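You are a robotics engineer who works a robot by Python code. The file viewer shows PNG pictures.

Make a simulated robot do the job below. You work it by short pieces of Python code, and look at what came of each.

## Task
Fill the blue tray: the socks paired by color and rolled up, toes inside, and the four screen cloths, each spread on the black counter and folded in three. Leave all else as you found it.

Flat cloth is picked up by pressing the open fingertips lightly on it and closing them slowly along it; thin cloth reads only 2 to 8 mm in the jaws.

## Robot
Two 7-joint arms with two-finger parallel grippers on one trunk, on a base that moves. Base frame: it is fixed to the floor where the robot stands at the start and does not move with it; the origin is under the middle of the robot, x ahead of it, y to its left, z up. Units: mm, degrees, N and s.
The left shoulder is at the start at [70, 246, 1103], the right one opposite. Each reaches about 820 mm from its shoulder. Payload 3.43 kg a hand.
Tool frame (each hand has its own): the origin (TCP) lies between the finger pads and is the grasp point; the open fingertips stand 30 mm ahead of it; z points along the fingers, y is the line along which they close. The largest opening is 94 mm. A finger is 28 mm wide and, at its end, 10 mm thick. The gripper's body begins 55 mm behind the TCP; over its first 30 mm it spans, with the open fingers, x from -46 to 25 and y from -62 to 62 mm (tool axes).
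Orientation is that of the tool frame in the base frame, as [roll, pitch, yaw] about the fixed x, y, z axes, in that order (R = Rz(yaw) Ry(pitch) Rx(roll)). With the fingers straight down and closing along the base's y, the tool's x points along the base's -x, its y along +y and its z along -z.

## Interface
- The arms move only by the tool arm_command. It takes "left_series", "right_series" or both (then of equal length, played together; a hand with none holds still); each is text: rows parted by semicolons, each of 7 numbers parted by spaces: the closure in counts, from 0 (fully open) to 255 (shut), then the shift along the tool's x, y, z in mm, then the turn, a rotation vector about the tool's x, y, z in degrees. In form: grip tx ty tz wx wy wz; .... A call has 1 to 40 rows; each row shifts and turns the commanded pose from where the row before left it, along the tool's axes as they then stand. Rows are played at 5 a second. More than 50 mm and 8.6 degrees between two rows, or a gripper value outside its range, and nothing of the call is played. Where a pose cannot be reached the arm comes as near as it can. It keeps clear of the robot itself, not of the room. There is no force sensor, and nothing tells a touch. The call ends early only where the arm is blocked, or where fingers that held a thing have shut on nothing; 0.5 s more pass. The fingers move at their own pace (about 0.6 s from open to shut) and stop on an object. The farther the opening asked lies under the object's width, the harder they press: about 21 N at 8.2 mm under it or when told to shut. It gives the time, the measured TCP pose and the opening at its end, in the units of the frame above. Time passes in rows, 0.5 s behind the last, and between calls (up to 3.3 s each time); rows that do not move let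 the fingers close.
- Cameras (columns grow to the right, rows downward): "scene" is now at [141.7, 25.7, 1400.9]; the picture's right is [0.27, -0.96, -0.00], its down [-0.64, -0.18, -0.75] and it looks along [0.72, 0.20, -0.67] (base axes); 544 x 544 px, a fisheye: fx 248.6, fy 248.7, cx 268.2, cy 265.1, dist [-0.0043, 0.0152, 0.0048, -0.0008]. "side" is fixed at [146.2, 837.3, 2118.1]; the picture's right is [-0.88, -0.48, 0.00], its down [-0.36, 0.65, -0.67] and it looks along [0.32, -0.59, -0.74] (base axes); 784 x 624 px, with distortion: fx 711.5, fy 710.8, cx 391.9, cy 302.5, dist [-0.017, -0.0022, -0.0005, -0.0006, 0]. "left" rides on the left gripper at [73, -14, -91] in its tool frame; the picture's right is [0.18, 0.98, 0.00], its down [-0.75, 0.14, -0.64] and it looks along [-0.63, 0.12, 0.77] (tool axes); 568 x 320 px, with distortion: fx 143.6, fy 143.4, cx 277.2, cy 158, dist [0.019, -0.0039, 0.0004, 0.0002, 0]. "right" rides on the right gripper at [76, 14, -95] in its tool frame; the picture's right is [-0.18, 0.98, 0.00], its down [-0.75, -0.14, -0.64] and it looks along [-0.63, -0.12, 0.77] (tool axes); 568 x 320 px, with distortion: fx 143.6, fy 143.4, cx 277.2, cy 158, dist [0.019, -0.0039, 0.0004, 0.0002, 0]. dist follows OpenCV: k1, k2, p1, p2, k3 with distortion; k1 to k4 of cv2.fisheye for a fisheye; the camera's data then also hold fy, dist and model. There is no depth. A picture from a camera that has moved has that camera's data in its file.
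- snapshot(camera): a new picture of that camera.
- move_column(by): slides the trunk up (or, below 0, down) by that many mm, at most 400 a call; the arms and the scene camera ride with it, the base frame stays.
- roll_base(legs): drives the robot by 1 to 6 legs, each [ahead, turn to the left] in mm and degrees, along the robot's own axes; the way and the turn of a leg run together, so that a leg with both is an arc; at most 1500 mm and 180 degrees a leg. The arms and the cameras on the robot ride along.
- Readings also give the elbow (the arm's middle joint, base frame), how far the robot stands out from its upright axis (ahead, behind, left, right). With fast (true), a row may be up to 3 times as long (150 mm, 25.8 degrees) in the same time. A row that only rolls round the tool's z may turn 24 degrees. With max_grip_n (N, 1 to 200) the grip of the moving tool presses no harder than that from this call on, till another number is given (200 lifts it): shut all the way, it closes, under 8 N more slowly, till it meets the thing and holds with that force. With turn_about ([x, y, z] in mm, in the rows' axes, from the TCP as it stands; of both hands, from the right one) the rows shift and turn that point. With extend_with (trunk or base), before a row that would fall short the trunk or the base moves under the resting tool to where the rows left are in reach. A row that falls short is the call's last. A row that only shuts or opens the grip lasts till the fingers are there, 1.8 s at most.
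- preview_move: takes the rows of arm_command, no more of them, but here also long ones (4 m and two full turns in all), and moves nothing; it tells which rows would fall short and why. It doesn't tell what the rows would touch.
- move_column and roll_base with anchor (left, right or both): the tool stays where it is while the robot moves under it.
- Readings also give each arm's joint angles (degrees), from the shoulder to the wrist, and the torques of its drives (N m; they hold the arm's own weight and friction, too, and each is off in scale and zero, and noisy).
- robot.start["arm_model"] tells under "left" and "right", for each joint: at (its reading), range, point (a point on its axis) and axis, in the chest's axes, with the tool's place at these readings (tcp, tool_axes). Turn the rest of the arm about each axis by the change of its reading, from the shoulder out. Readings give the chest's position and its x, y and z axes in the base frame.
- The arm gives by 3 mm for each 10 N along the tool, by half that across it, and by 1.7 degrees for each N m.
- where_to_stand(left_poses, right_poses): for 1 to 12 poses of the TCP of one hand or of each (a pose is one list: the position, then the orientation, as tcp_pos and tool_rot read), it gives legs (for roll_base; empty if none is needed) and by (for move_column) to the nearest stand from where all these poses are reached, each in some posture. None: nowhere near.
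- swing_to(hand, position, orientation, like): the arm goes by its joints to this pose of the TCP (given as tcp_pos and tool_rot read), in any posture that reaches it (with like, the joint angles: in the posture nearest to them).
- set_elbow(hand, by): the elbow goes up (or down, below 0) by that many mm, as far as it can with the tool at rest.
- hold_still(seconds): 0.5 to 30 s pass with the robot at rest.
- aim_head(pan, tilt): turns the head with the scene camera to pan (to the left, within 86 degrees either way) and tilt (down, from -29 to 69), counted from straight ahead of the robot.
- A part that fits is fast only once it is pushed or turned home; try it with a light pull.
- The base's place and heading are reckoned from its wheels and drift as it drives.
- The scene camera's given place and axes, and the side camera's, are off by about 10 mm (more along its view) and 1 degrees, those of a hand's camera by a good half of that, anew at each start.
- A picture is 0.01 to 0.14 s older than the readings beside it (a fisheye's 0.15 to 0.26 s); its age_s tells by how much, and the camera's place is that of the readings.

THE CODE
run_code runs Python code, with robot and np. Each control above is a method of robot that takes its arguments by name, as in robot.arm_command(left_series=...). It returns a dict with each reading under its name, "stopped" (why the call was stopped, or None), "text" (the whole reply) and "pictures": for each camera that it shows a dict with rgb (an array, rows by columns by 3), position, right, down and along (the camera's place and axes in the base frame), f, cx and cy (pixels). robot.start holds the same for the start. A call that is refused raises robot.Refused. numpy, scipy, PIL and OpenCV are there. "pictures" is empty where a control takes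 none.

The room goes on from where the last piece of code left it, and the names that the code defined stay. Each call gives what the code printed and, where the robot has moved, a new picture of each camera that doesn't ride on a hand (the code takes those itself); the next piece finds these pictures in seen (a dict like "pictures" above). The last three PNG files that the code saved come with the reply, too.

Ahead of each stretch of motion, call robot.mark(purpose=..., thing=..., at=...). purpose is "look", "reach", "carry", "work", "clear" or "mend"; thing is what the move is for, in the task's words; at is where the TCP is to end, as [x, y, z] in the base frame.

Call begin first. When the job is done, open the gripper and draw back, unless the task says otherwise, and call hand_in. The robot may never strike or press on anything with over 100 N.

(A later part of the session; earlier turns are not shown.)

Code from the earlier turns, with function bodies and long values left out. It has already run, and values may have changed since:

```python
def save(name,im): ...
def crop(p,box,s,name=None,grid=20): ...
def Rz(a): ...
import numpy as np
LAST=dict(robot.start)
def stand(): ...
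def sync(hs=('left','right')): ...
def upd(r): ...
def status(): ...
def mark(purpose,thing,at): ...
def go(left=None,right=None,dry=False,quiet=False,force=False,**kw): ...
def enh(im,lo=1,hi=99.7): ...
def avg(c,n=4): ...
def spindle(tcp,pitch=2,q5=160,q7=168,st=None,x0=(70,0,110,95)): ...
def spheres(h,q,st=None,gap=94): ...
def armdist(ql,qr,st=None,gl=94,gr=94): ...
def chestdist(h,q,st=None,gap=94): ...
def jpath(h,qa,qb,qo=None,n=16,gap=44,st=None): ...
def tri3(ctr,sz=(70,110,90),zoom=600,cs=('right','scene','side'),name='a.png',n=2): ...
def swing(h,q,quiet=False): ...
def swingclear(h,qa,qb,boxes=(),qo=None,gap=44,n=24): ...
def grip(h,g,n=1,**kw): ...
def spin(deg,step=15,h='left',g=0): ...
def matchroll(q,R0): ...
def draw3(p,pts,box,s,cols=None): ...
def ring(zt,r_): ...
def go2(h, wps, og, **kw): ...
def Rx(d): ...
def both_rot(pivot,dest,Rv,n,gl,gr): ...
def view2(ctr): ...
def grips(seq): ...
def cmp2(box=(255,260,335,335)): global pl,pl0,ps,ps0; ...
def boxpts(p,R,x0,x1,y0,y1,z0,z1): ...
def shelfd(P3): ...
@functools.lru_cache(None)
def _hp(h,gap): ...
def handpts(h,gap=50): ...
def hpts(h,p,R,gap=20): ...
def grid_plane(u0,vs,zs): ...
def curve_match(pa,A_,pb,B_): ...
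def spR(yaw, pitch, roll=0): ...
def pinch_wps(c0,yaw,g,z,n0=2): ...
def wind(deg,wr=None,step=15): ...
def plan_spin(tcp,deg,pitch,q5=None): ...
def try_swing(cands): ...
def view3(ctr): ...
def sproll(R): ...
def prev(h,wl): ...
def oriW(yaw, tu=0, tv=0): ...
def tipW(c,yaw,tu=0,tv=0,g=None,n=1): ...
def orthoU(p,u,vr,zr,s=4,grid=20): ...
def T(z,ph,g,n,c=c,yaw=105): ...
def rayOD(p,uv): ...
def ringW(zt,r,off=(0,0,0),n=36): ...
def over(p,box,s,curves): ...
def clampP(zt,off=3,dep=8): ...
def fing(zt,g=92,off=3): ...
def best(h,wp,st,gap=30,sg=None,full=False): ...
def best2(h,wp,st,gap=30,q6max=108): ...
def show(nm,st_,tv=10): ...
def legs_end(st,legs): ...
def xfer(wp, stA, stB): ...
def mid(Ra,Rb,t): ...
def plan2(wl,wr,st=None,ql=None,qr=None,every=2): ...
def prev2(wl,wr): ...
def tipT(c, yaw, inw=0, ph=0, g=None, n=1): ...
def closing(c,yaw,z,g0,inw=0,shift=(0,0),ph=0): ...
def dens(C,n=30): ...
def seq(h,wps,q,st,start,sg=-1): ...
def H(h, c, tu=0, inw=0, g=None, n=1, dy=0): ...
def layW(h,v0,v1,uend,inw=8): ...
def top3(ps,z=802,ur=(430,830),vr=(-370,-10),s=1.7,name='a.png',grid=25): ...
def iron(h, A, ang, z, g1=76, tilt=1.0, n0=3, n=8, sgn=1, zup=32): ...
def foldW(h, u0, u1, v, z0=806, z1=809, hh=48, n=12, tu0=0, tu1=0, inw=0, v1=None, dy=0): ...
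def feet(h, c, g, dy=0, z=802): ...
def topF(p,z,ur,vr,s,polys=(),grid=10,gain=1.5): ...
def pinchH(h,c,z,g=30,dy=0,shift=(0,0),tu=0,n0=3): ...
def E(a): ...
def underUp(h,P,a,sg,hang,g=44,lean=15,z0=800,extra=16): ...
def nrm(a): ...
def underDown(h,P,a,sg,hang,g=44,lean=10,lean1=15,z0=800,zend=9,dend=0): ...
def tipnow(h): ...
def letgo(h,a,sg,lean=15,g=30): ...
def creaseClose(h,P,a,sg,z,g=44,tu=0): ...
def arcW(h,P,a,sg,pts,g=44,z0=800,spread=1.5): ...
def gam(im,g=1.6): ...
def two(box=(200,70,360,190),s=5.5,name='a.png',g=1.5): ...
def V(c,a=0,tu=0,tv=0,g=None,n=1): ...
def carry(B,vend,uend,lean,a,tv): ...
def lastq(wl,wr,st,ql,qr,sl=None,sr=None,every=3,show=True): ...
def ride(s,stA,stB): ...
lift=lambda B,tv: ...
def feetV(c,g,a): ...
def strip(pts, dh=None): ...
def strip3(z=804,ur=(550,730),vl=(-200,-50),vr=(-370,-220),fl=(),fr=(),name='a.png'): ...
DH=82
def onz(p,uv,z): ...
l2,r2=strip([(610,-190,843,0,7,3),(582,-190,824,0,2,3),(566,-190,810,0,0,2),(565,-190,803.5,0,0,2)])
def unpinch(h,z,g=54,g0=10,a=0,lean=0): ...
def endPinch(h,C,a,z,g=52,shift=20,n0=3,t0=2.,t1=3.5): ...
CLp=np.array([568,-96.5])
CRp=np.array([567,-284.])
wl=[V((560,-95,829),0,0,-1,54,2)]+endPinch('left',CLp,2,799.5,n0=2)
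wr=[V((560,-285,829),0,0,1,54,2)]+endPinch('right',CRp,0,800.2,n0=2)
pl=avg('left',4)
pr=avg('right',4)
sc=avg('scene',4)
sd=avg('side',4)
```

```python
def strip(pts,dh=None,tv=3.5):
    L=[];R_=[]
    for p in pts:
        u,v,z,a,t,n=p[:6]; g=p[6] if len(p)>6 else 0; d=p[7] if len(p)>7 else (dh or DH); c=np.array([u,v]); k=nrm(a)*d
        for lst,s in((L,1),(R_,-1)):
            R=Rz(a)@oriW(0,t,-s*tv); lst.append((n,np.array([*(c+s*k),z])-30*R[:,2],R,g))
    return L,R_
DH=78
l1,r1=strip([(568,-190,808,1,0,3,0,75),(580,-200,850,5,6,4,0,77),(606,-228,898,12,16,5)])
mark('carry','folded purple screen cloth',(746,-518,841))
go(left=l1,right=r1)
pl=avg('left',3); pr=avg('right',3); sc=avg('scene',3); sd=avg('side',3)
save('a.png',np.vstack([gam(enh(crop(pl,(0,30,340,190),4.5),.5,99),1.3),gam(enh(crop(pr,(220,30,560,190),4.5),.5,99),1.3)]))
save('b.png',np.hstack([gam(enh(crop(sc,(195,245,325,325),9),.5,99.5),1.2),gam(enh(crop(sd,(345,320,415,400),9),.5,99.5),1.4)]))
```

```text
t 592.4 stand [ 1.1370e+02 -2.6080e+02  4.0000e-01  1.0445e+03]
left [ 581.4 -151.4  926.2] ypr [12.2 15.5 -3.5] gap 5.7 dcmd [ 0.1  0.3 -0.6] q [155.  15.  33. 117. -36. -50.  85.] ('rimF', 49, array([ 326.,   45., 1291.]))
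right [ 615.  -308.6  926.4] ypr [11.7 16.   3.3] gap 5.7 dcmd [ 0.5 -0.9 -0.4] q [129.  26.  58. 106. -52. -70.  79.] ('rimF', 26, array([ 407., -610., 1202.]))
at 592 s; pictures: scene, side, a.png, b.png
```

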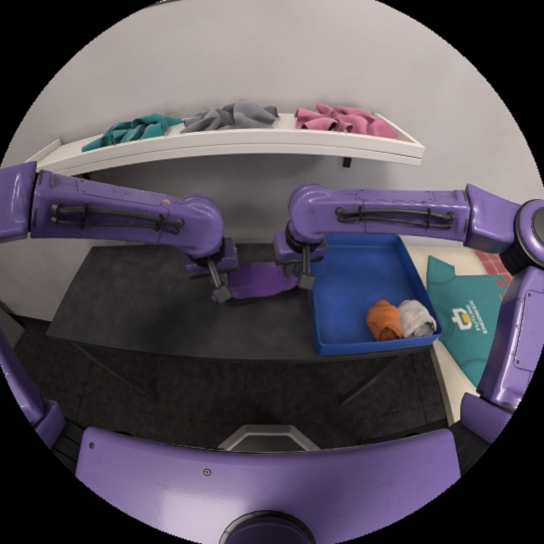

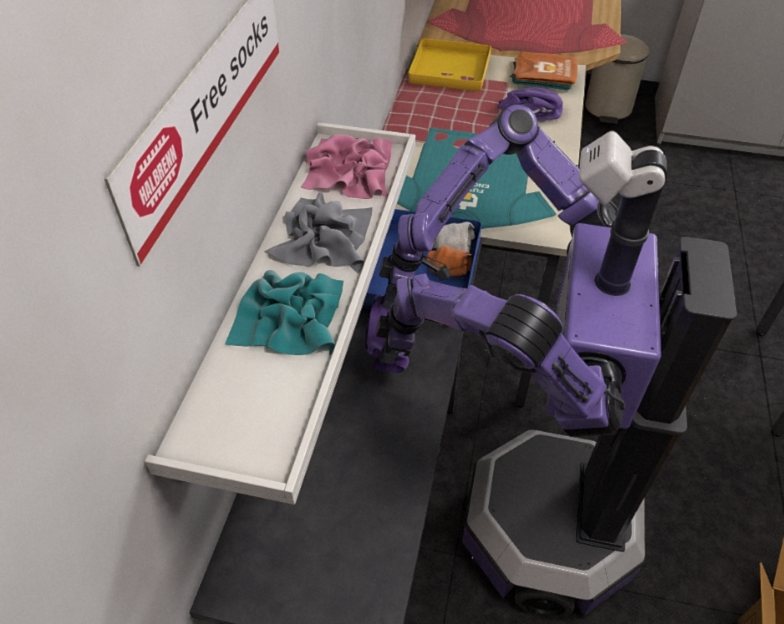

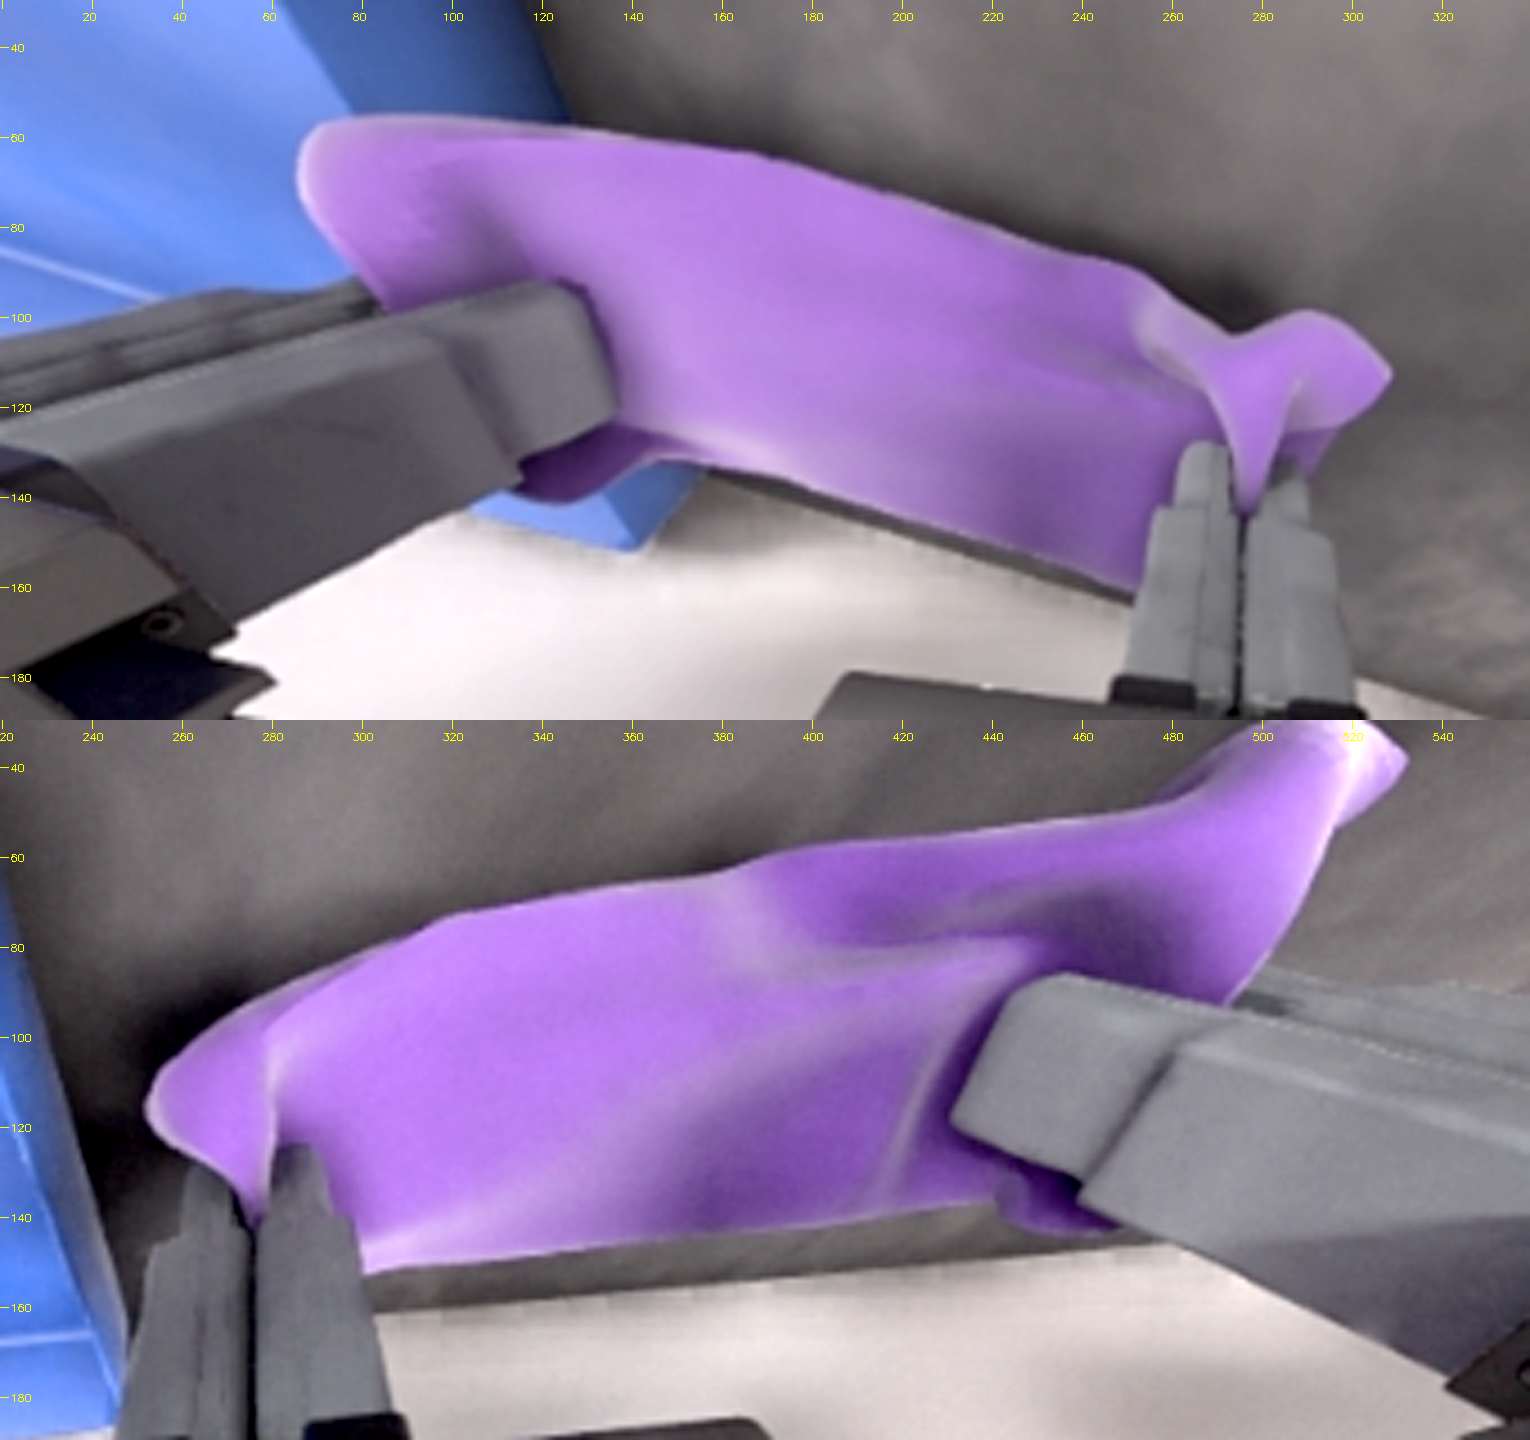

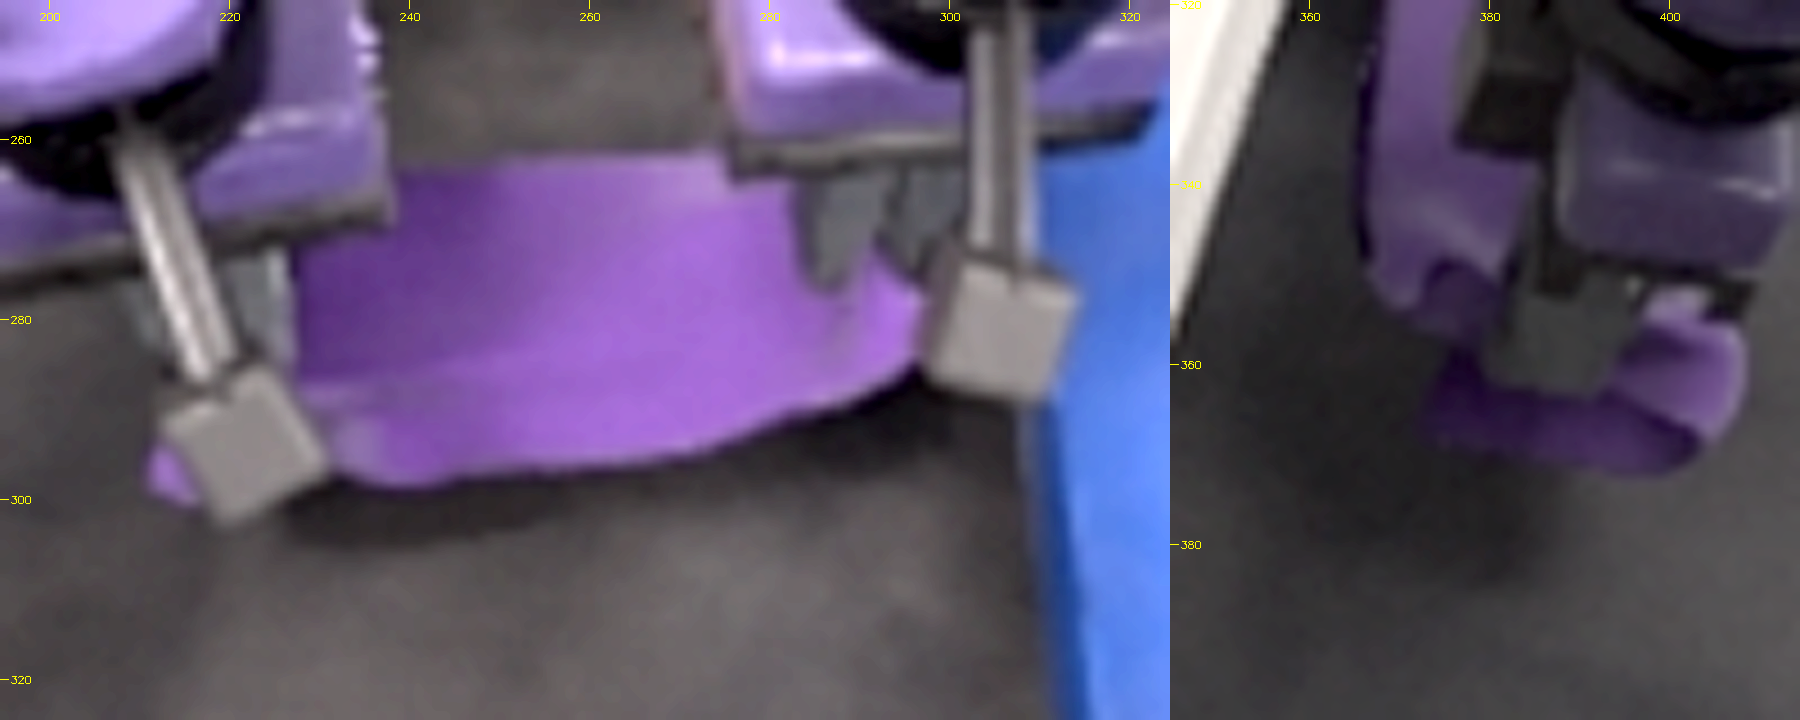

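```python
r=upd(robot.roll_base(legs=[[0,-16]])); print(r.get('stopped')); sync(); status()
pl=avg('left',3); pr=avg('right',3); sc=avg('scene',3)
TR=[np.array([[454,-358],[816,-358],[816,-679],[454,-679.]])]
save('a.png',np.hstack([topF(p_,856,(430,850),(-720,-300),1.45,TR,grid=50) for p_ in(pl,sc,pr)]))
```

```text
None
t 593.9 stand [ 113.8 -260.4  -15.8 1044.4]
left [ 593.7 -285.6  926.5] ypr [-3.9 15.5 -3.5] gap 5.7 dcmd [0. 0. 0.] q [155.  15.  33. 117. -36. -50.  85.] ('rimF', 39, array([ 403.,  -26., 1291.]))
right [ 582.5 -445.4  926. ] ypr [-4.3 16.   3.2] gap 5.7 dcmd [0. 0. 0.] q [129.  26.  58. 106. -52. -70.  78.] ('rimF', 50, array([ 299., -677., 1202.]))
at 594 s; pictures: scene, side, a.png
```

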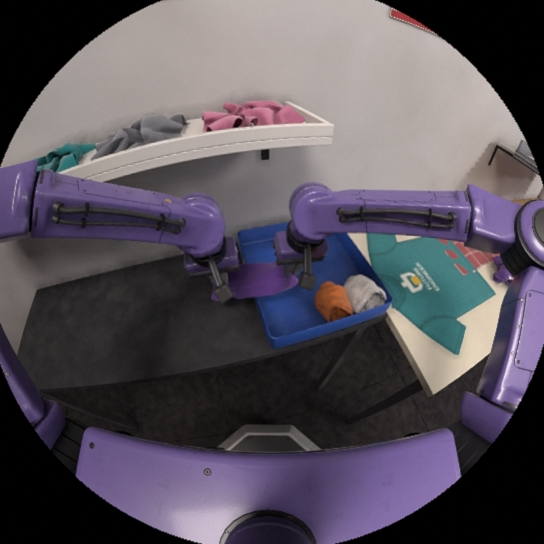

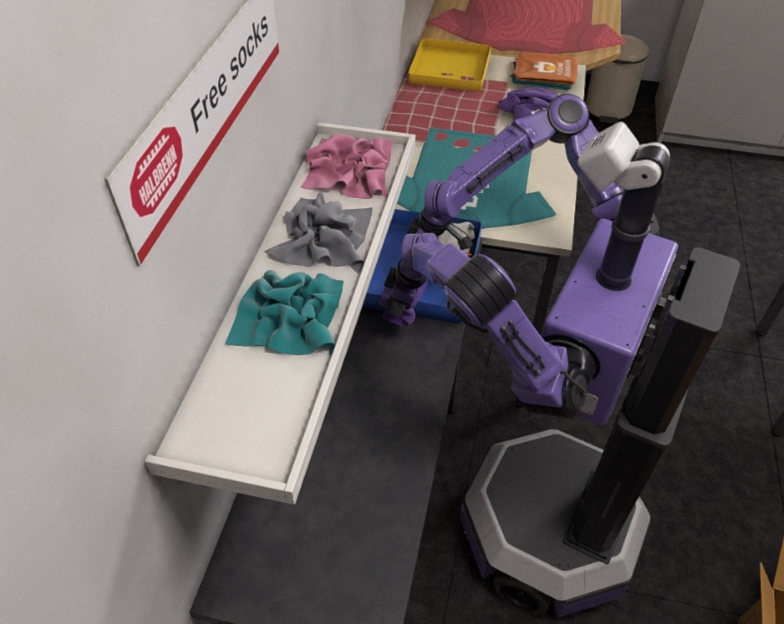

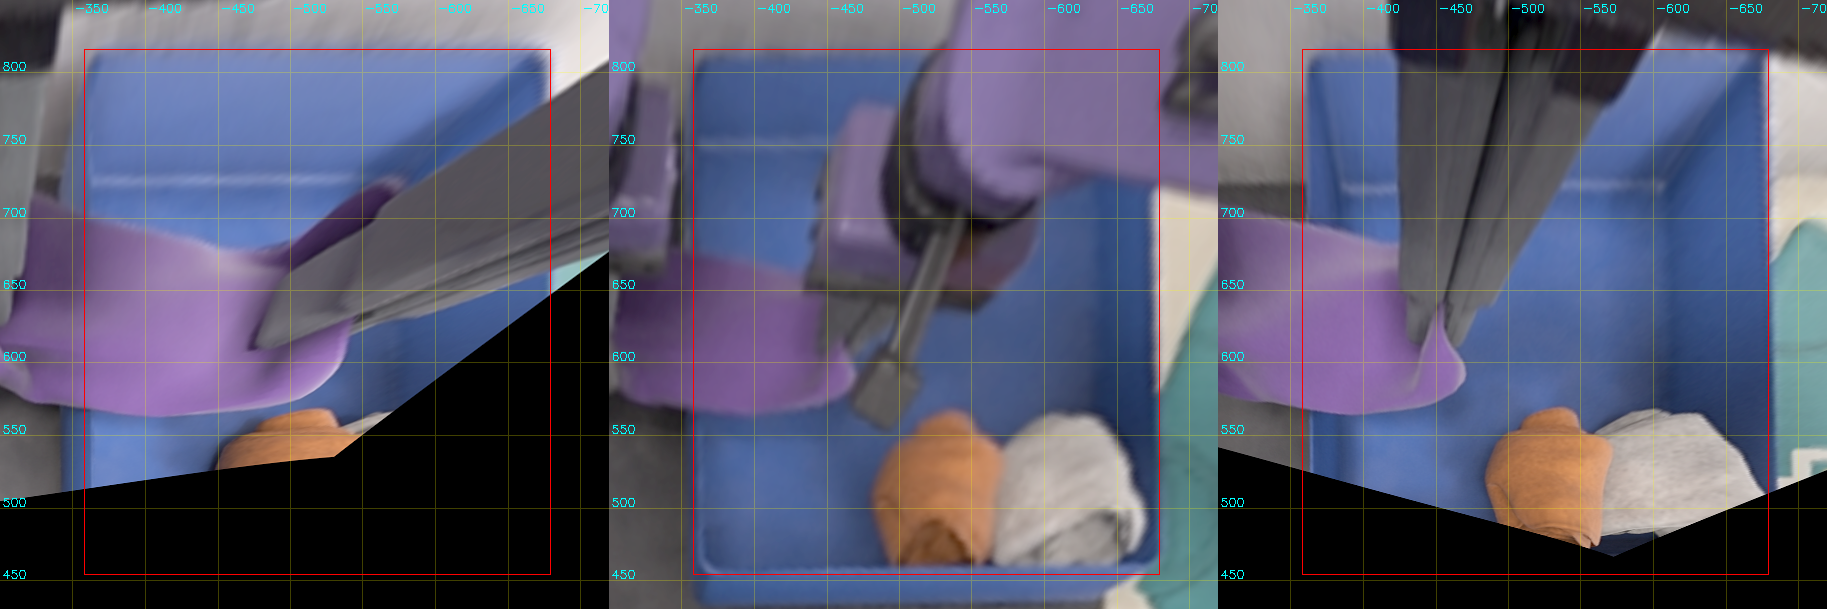

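```python
st=stand(); qL=np.array(LAST['left_joint angles']); qR=np.array(LAST['right_joint angles'])
P2=[(640,-440,897,0,18,5),(660,-514,878,0,16,4),(705,-519,842,0,11,4),(752,-519,820,0,7,4),(750,-519,808,0,5,3)]
l2,r2=strip(P2,tv=2)
l3,r3=strip([(750,-519,807,0,5,5,50,99)],tv=1)
_=lastq(l2+l3,r2+r3,st,qL,qR,every=2); prev2(l2+l3,r2+r3)
```

```text
0 [ 599. -296.  926.] (array([153,  13,  34, 115, -36, -51,  86]), ('rimF', 37)) | [ 590. -455.  926.] (array([127,  27,  59, 105, -53, -71,  76]), ('rimF', 46)) 59
2 [ 615. -326.  926.] (array([149,   8,  36, 107, -35, -54,  89]), ('rimF', 30)) | [ 611. -485.  926.] (array([125,  30,  59, 101, -54, -72,  69]), ('rimF', 34)) 57
4 [ 631. -361.  926.] (array([145,   2,  38,  98, -32, -56,  90]), ('rimF', 26)) | [ 631. -519.  926.] (array([123,  32,  59,  96, -54, -72,  62]), ('rimF', 27)) 55
6 [ 641. -405.  919.] (array([139,  -4,  39,  87, -27, -60,  89]), ('rimF', 26)) | [ 641. -563.  919.] (array([121,  35,  59,  92, -53, -73,  55]), ('rimF', 45)) 55
8 [ 652. -435.  907.] (array([134,  -9,  39,  78, -24, -63,  88]), ('rimF', 30)) | [ 652. -593.  907.] (array([117,  36,  59,  87, -52, -75,  50]), ('rimF', 70)) 55
10 [ 673. -439.  889.] (array([127,  -9,  39,  70, -23, -66,  85]), ('rimF', 28)) | [ 673. -597.  889.] (array([114,  31,  58,  78, -48, -75,  45]), ('trayR', 67)) 55
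12 [ 699. -440.  871.] (array([120,  -9,  38,  60, -21, -70,  81]), ('rimF', 32)) | [ 699. -598.  871.] (array([109,  24,  58,  66, -44, -78,  41]), ('trayR', 62)) 55
14 [ 730. -440.  860.] (array([111, -10,  39,  46, -19, -77,  77]), ('rimF', 46)) | [ 730. -598.  860.] (array([103,  16,  61,  49, -39, -84,  36]), ('trayR', 53)) 55
16 [ 748. -440.  850.] (array([103, -13,  41,  31, -18, -85,  74]), ('brkR', 36)) | [ 748. -598.  850.] (array([ 97,   7,  64,  31, -37, -91,  31]), ('wall', 41)) 55
18 [ 748. -440.  840.] (array([100, -13,  43,  28, -18, -87,  74]), ('brkR', 35)) | [ 748. -598.  840.] (array([ 95,   5,  64,  26, -35, -93,  30]), ('trayR', 37)) 55
20 [ 747. -438.  838.] (array([ 99, -13,  44,  27, -19, -89,  74]), ('trayL', 33)) | [ 747. -600.  838.] (array([ 94,   3,  63,  23, -34, -94,  29]), ('trayR', 34)) 58
22 [ 747. -428.  837.] (array([102, -10,  45,  33, -21, -86,  75]), ('trayL', 32)) | [ 747. -610.  837.] (array([ 93,   3,  62,  20, -33, -95,  27]), ('trayR', 32)) 76
24 [ 747. -419.  837.] (array([103,  -8,  46,  37, -23, -85,  75]), ('trayL', 15)) | [ 747. -619.  837.] (array([ 93,   2,  61,  17, -31, -95,  26]), ('trayR', 17)) 90
25 every row is in reach
at 594 s; pictures: scene, side
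```

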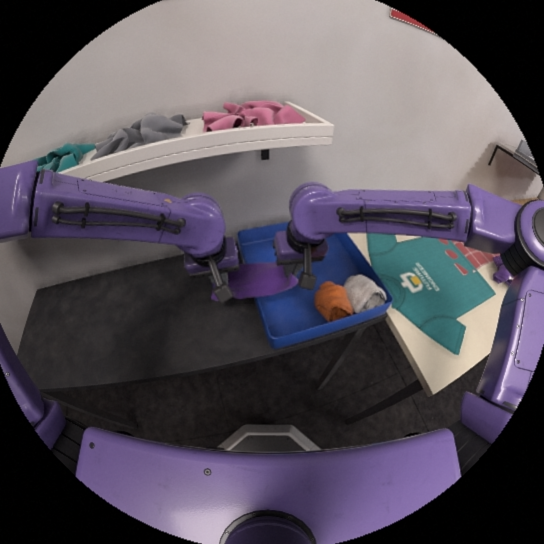

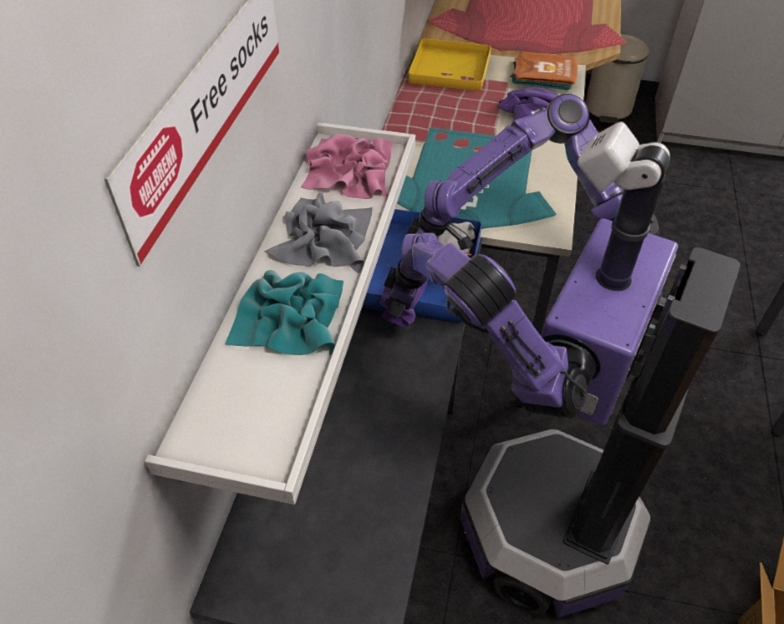

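```python
P2=[(640,-440,897,0,18,5),(660,-514,880,0,17,4),(708,-519,850,0,13,4),(756,-519,830,0,11,4),(749,-519,808.5,0,8,4)]
l2,r2=strip(P2,tv=2)
_=lastq(l2,r2,st,qL,qR,every=4)
go(left=l2,right=r2)
pl=avg('left',3); pr=avg('right',3); sc=avg('scene',3); sd=avg('side',3)
save('a.png',np.vstack([gam(enh(crop(pl,(20,30,380,190),4.5),.5,99),1.3),gam(enh(crop(pr,(180,30,540,190),4.5),.5,99),1.3)]))
```

```text
0 [ 599. -296.  926.] (array([153,  13,  34, 115, -36, -51,  86]), ('rimF', 37)) | [ 590. -455.  926.] (array([127,  27,  59, 105, -53, -71,  76]), ('rimF', 46)) 59
4 [ 631. -361.  926.] (array([145,   2,  38,  98, -32, -56,  90]), ('rimF', 26)) | [ 631. -519.  926.] (array([123,  32,  59,  96, -54, -72,  62]), ('rimF', 27)) 55
8 [ 651. -435.  909.] (array([134,  -8,  40,  78, -27, -63,  90]), ('rimF', 31)) | [ 651. -593.  909.] (array([118,  37,  59,  88, -53, -74,  50]), ('rimF', 70)) 55
12 [ 701. -440.  879.] (array([120,  -8,  40,  61, -25, -70,  83]), ('rimF', 29)) | [ 701. -598.  879.] (array([110,  25,  59,  68, -45, -76,  41]), ('trayR', 64)) 55
16 [ 750. -440.  859.] (array([107, -11,  40,  39, -21, -79,  76]), ('trayF', 38)) | [ 750. -598.  859.] (array([101,  11,  61,  40, -38, -83,  32]), ('trayF', 38)) 55
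20 [ 745. -440.  838.] (array([103, -11,  43,  36, -22, -82,  76]), ('trayL', 33)) | [ 745. -598.  838.] (array([ 98,  10,  60,  37, -36, -85,  31]), ('trayR', 34)) 55
t 599.3 stand [ 112.8 -260.9  -15.8 1044.7]
left [ 744.5 -440.3  841.4] ypr [-0.2  8.3 -2.2] gap 5.9 dcmd [-0.4 -0.3  3.2] q [105. -13.  37.  37. -17. -80.  74.] ('trayL', 35, array([ 490., -195., 1096.]))
right [ 744.7 -598.6  839. ] ypr [0.  8.  2.1] gap 5.7 dcmd [-0.1 -0.5  0.8] q [ 97.  10.  62.  36. -37. -86.  32.] ('trayR', 34, array([ 385., -618., 1068.]))
at 599 s; pictures: scene, side, a.png
```

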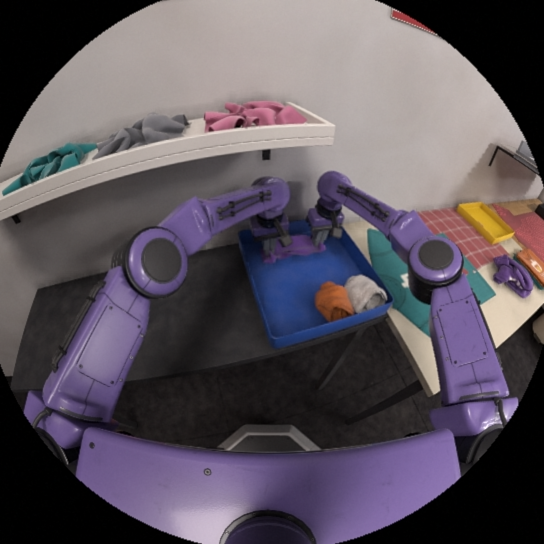

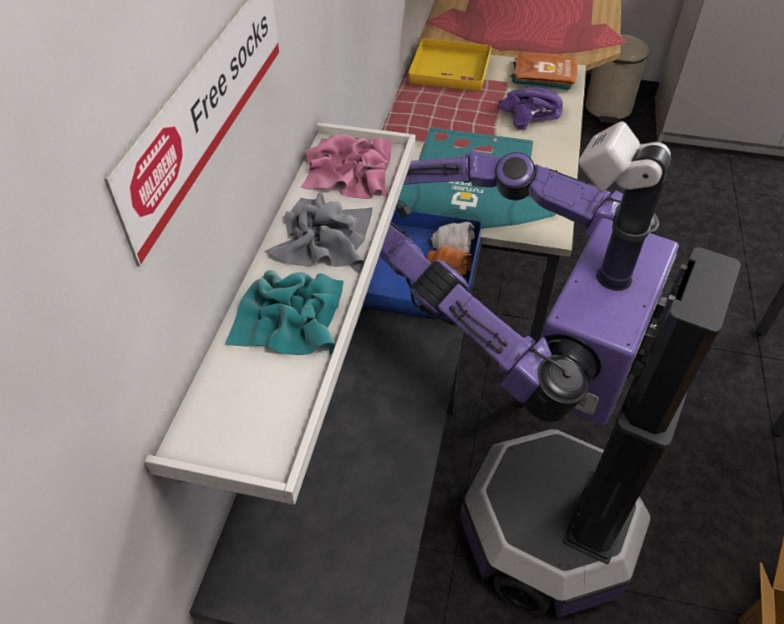

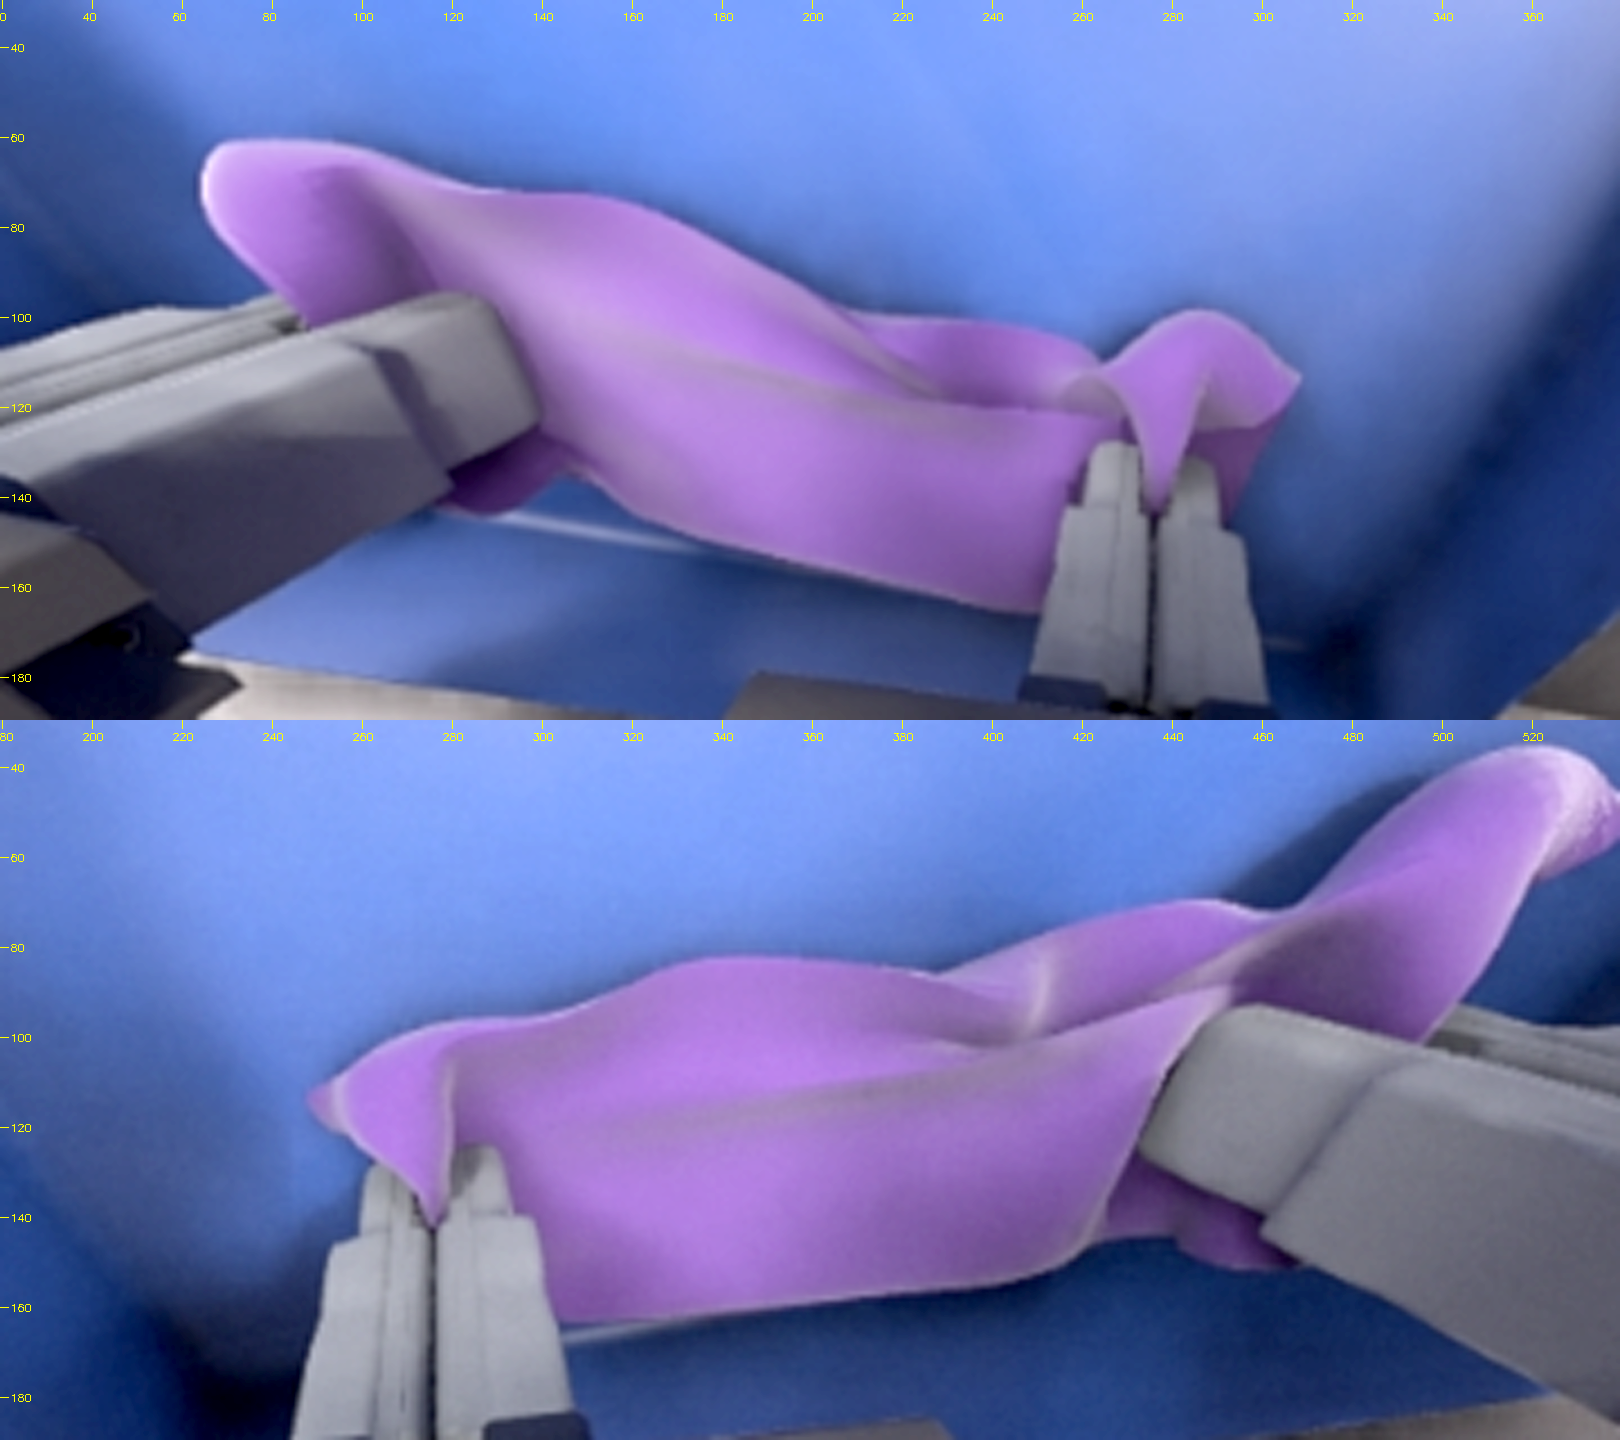

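```python
def VV(c,lean,tv,g,n,a=0):
    R=Rz(a)@oriW(0,lean,tv); return (n,np.array(c,float)-30*R[:,2],R,g)
wl=[VV((749,-437,810.5),8,-2,16,2),VV((749,-420,808.6),8,-2,50,7),VV((749,-419,812),8,-1,50,2),VV((745,-425,840),9,0,44,3)]
wr=[VV((749,-601,808.8),8,2,16,2),VV((749,-618,808.4),8,2,50,7),VV((749,-619,812),8,1,50,2),VV((745,-613,840),9,0,44,3)]
mark('clear','folded purple screen cloth',(741,-519,870))
go(left=wl,right=wr)
pl=avg('left',4); pr=avg('right',4); sc=avg('scene',4); sd=avg('side',3)
strip3(808,(660,840),(-510,-360),(-680,-530))
save('b.png',np.vstack([gam(enh(crop(pl,(20,30,380,190),4.5),.5,99),1.3),gam(enh(crop(pr,(180,30,540,190),4.5),.5,99),1.3)]))
```

```text
t 603.2 stand [ 113.6 -261.3  -15.8 1044.6]
left [ 740.3 -425.8  869.5] ypr [0.2 9.1 0.1] gap 42.9 dcmd [-0.1 -0.8 -0.1] q [112. -10.  38.  44. -18. -81.  76.] ('trayL', 28, array([ 490., -182., 1127.]))
right [ 740.2 -614.1  868.7] ypr [-0.   8.8  0.2] gap 44.0 dcmd [-0.2 -1.1 -0.9] q [101.  13.  63.  41. -40. -88.  34.] ('trayR', 27, array([ 377., -634., 1087.]))
at 603 s; pictures: scene, side, a.png, b.png
```

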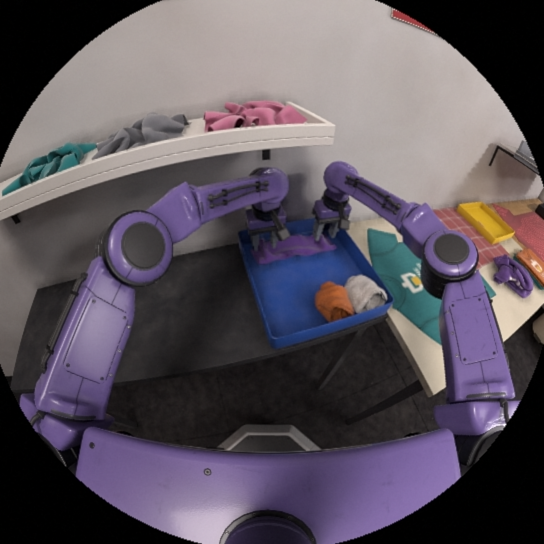

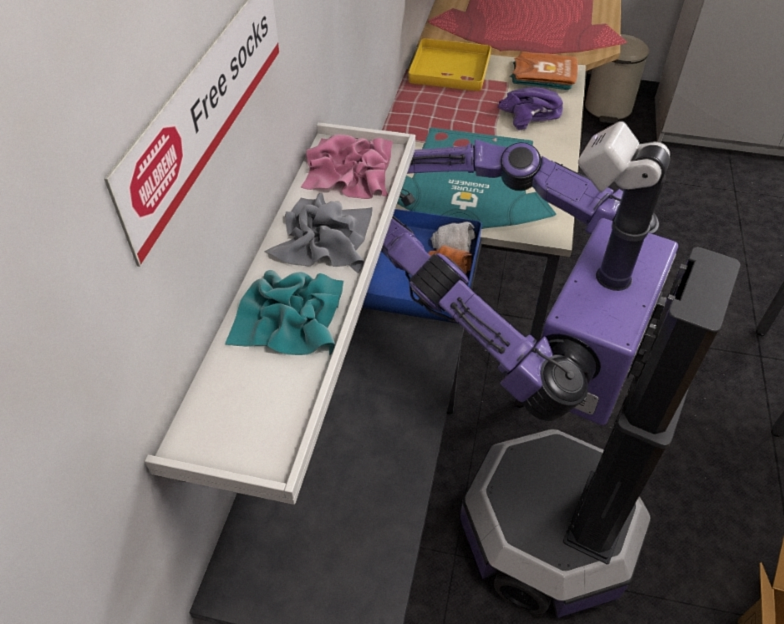

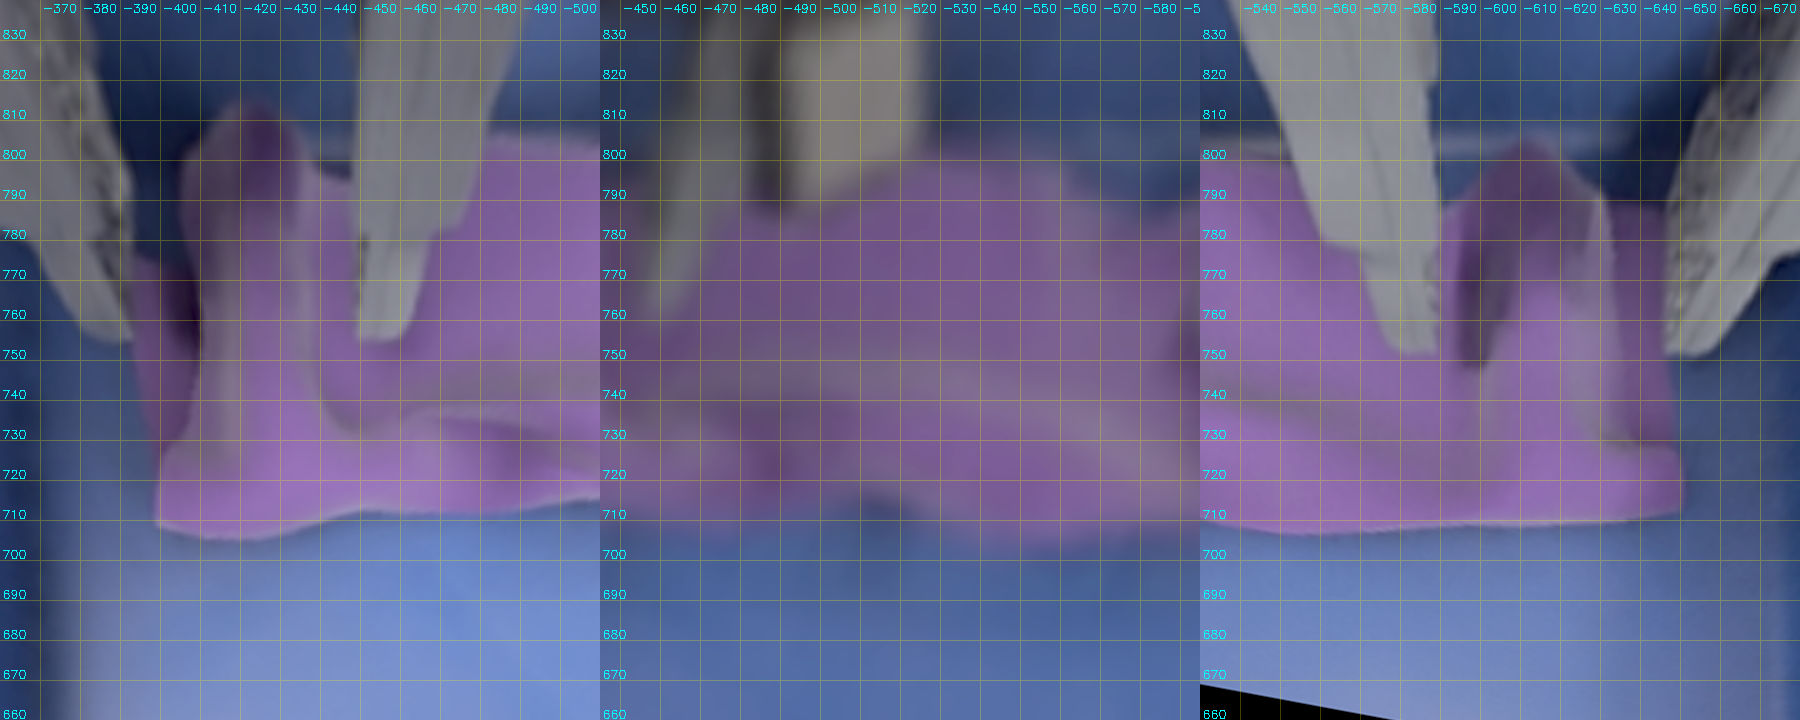

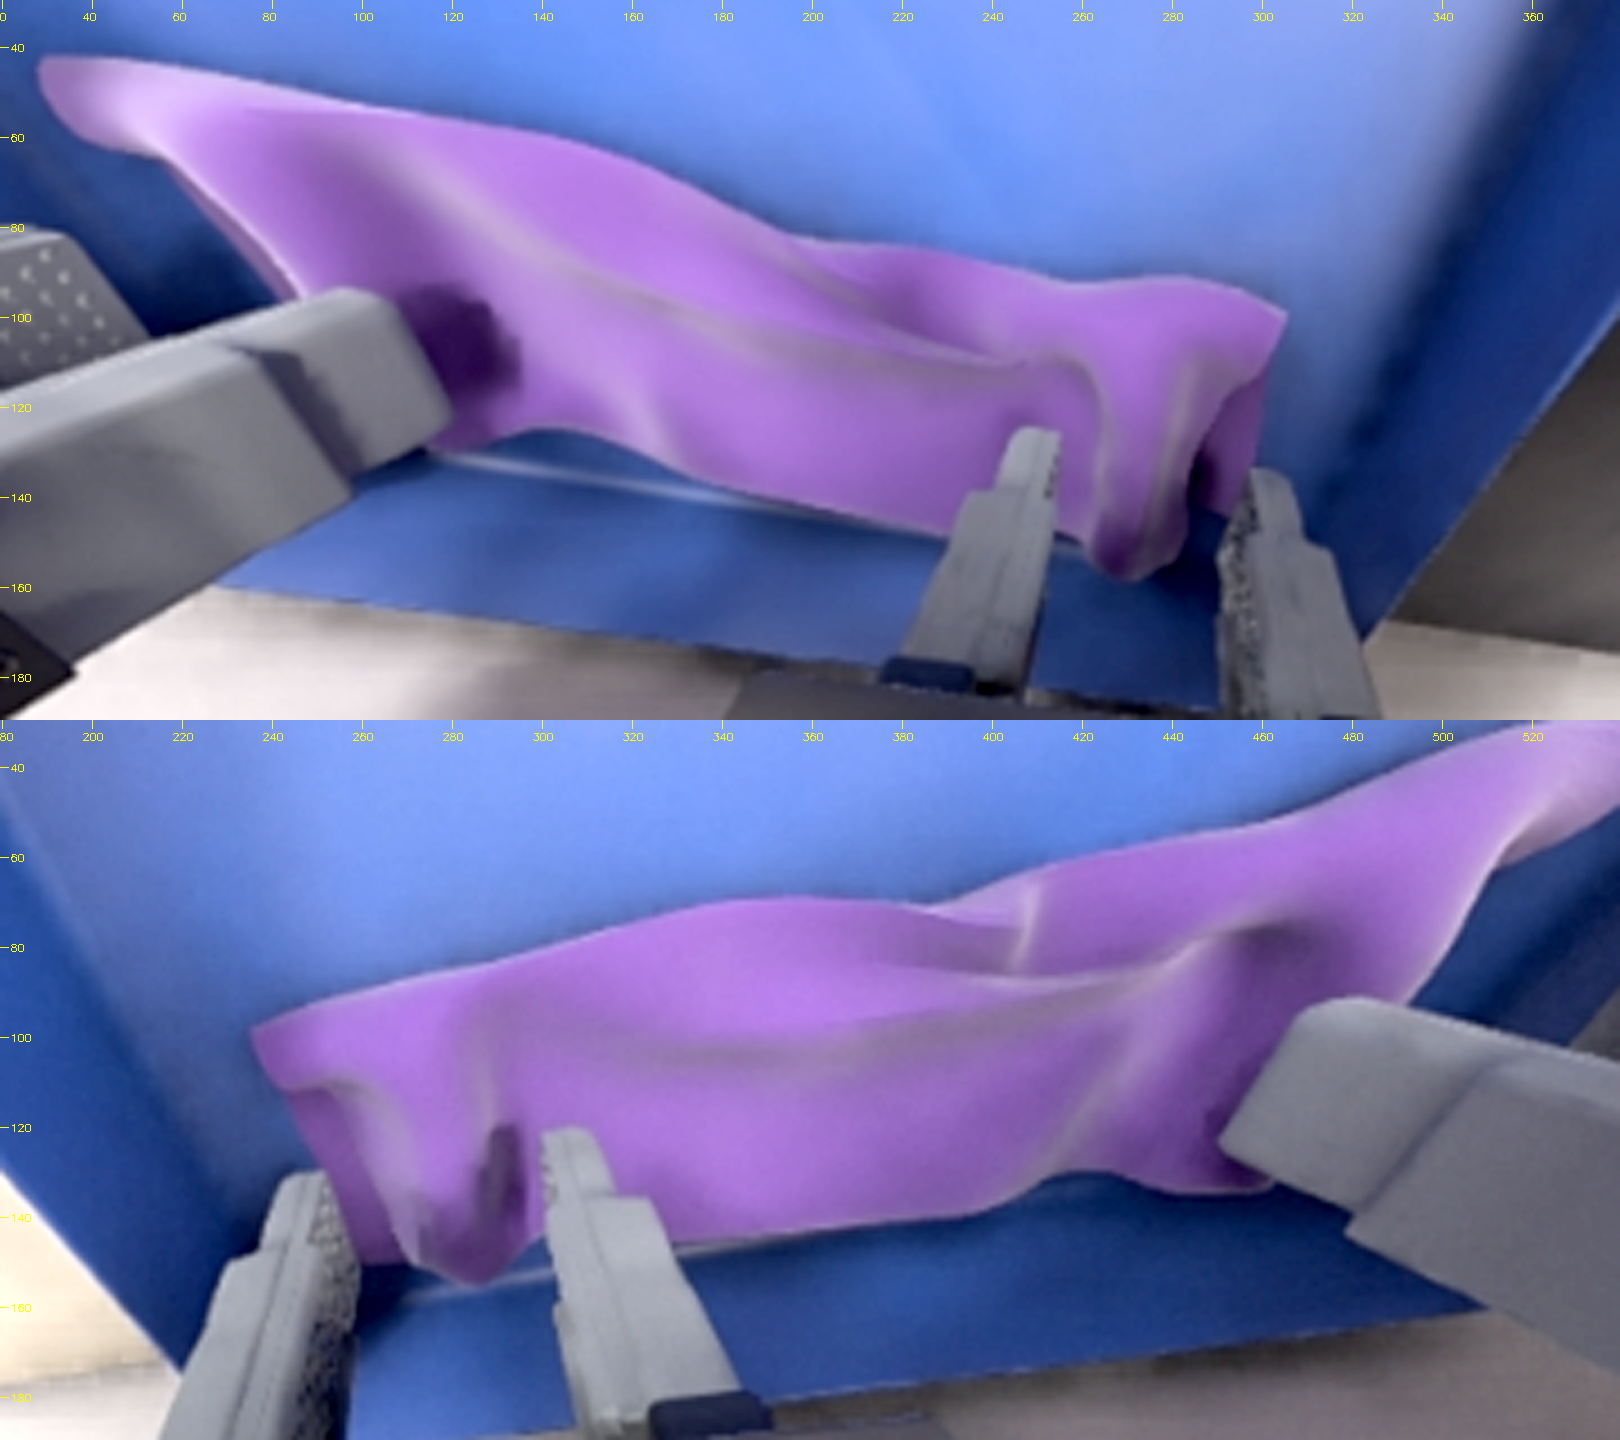

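```python
def smooth(u,vc,zl,zr,lean,d0=71,d1=124,zup=30):
    out=[]
    for s,z in((1,zl),(-1,zr)):
        out.append([VV((u-3,vc+s*(d0+8),z+zup-3),lean,-s*3,8,3),VV((u,vc+s*d0,z+12),lean,-s*4,0,2),VV((u,vc+s*(d0+2),z+.5),lean,-s*4,0,2),VV((u,vc+s*(d0+d1)/2,z),lean,-s*1,0,4),VV((u,vc+s*d1,z),lean,s*2,0,4),VV((u,vc+s*(d1+1),z+4),lean,s*2,0,1),VV((u-8,vc+s*(d1-6),z+zup+8),lean+2,0,0,3)])
    return out
wl,wr=smooth(757,-520,810.0,810.3,10)
_=lastq(wl,wr,stand(),np.array(LAST['left_joint angles']),np.array(LAST['right_joint angles']),every=2)
mark('work','folded purple screen cloth, smooth flat',(753,-520,840))
go(left=wl,right=wr)
pl=avg('left',4); pr=avg('right',4); sc=avg('scene',4); sd=avg('side',3)
strip3(808,(660,840),(-510,-360),(-680,-530))
save('b.png',np.vstack([gam(enh(crop(pl,(20,30,380,190),4.5),.5,99),1.3),gam(enh(crop(pr,(180,30,540,190),4.5),.5,99),1.3)]))
```

```text
0 [ 743. -429.  869.] (array([111, -10,  38,  44, -18, -80,  75]), ('trayL', 35)) | [ 743. -610.  869.] (array([101,  13,  64,  41, -40, -87,  34]), ('trayR', 37)) 71
2 [ 749. -439.  867.] (array([109, -11,  40,  40, -19, -79,  75]), ('trayF', 40)) | [ 749. -601.  867.] (array([100,  11,  64,  38, -38, -87,  32]), ('trayF', 40)) 61
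4 [ 752. -447.  851.] (array([105, -12,  42,  36, -22, -79,  74]), ('trayF', 37)) | [ 752. -593.  852.] (array([ 98,  10,  64,  36, -38, -85,  31]), ('trayF', 37)) 49
6 [ 752. -445.  840.] (array([104, -11,  41,  37, -22, -77,  74]), ('trayL', 33)) | [ 752. -595.  840.] (array([ 97,  10,  64,  36, -38, -84,  30]), ('trayR', 33)) 53
8 [ 752. -436.  840.] (array([105, -10,  41,  39, -24, -78,  75]), ('trayL', 31)) | [ 752. -604.  840.] (array([ 97,  10,  63,  35, -39, -84,  30]), ('trayR', 32)) 67
10 [ 752. -422.  840.] (array([107,  -8,  42,  43, -25, -78,  76]), ('trayL', 32)) | [ 752. -618.  840.] (array([ 97,  10,  62,  34, -39, -84,  29]), ('trayR', 33)) 87
12 [ 752. -407.  840.] (array([108,  -6,  42,  47, -27, -78,  77]), ('trayL', 26)) | [ 752. -633.  840.] (array([ 97,  10,  60,  32, -39, -84,  27]), ('trayR', 26)) 106
14 [ 752. -397.  840.] (array([109,  -5,  42,  49, -28, -78,  77]), ('trayL', 15)) | [ 752. -643.  840.] (array([ 97,  10,  60,  31, -39, -85,  26]), ('trayR', 15)) 117
16 [ 750. -397.  854.] (array([111,  -4,  42,  51, -28, -78,  78]), ('trayL', 16)) | [ 750. -643.  854.] (array([ 99,  12,  59,  35, -39, -84,  28]), ('trayR', 16)) 121
18 [ 743. -402.  877.] (array([115,  -3,  43,  55, -28, -76,  79]), ('trayL', 24)) | [ 743. -638.  878.] (array([103,  16,  59,  43, -39, -83,  30]), ('trayR', 25)) 120
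t 607.6 stand [ 113.9 -261.3  -15.8 1044.6]
left [ 742.8 -402.8  876.8] ypr [ 0.2 12.2  0.2] gap 0.0 dcmd [ 0.  -0.8 -0.5] q [117.  -6.  37.  56. -22. -74.  77.] ('rimF', 24, array([ 490., -160., 1155.]))
right [ 742.6 -638.3  877. ] ypr [-0.  11.8  0.1] gap 0.0 dcmd [-0.2 -0.3 -0.6] q [102.  17.  63.  43. -42. -84.  31.] ('trayR', 26, array([ 369., -650., 1092.]))
at 608 s; pictures: scene, side, a.png, b.png
```

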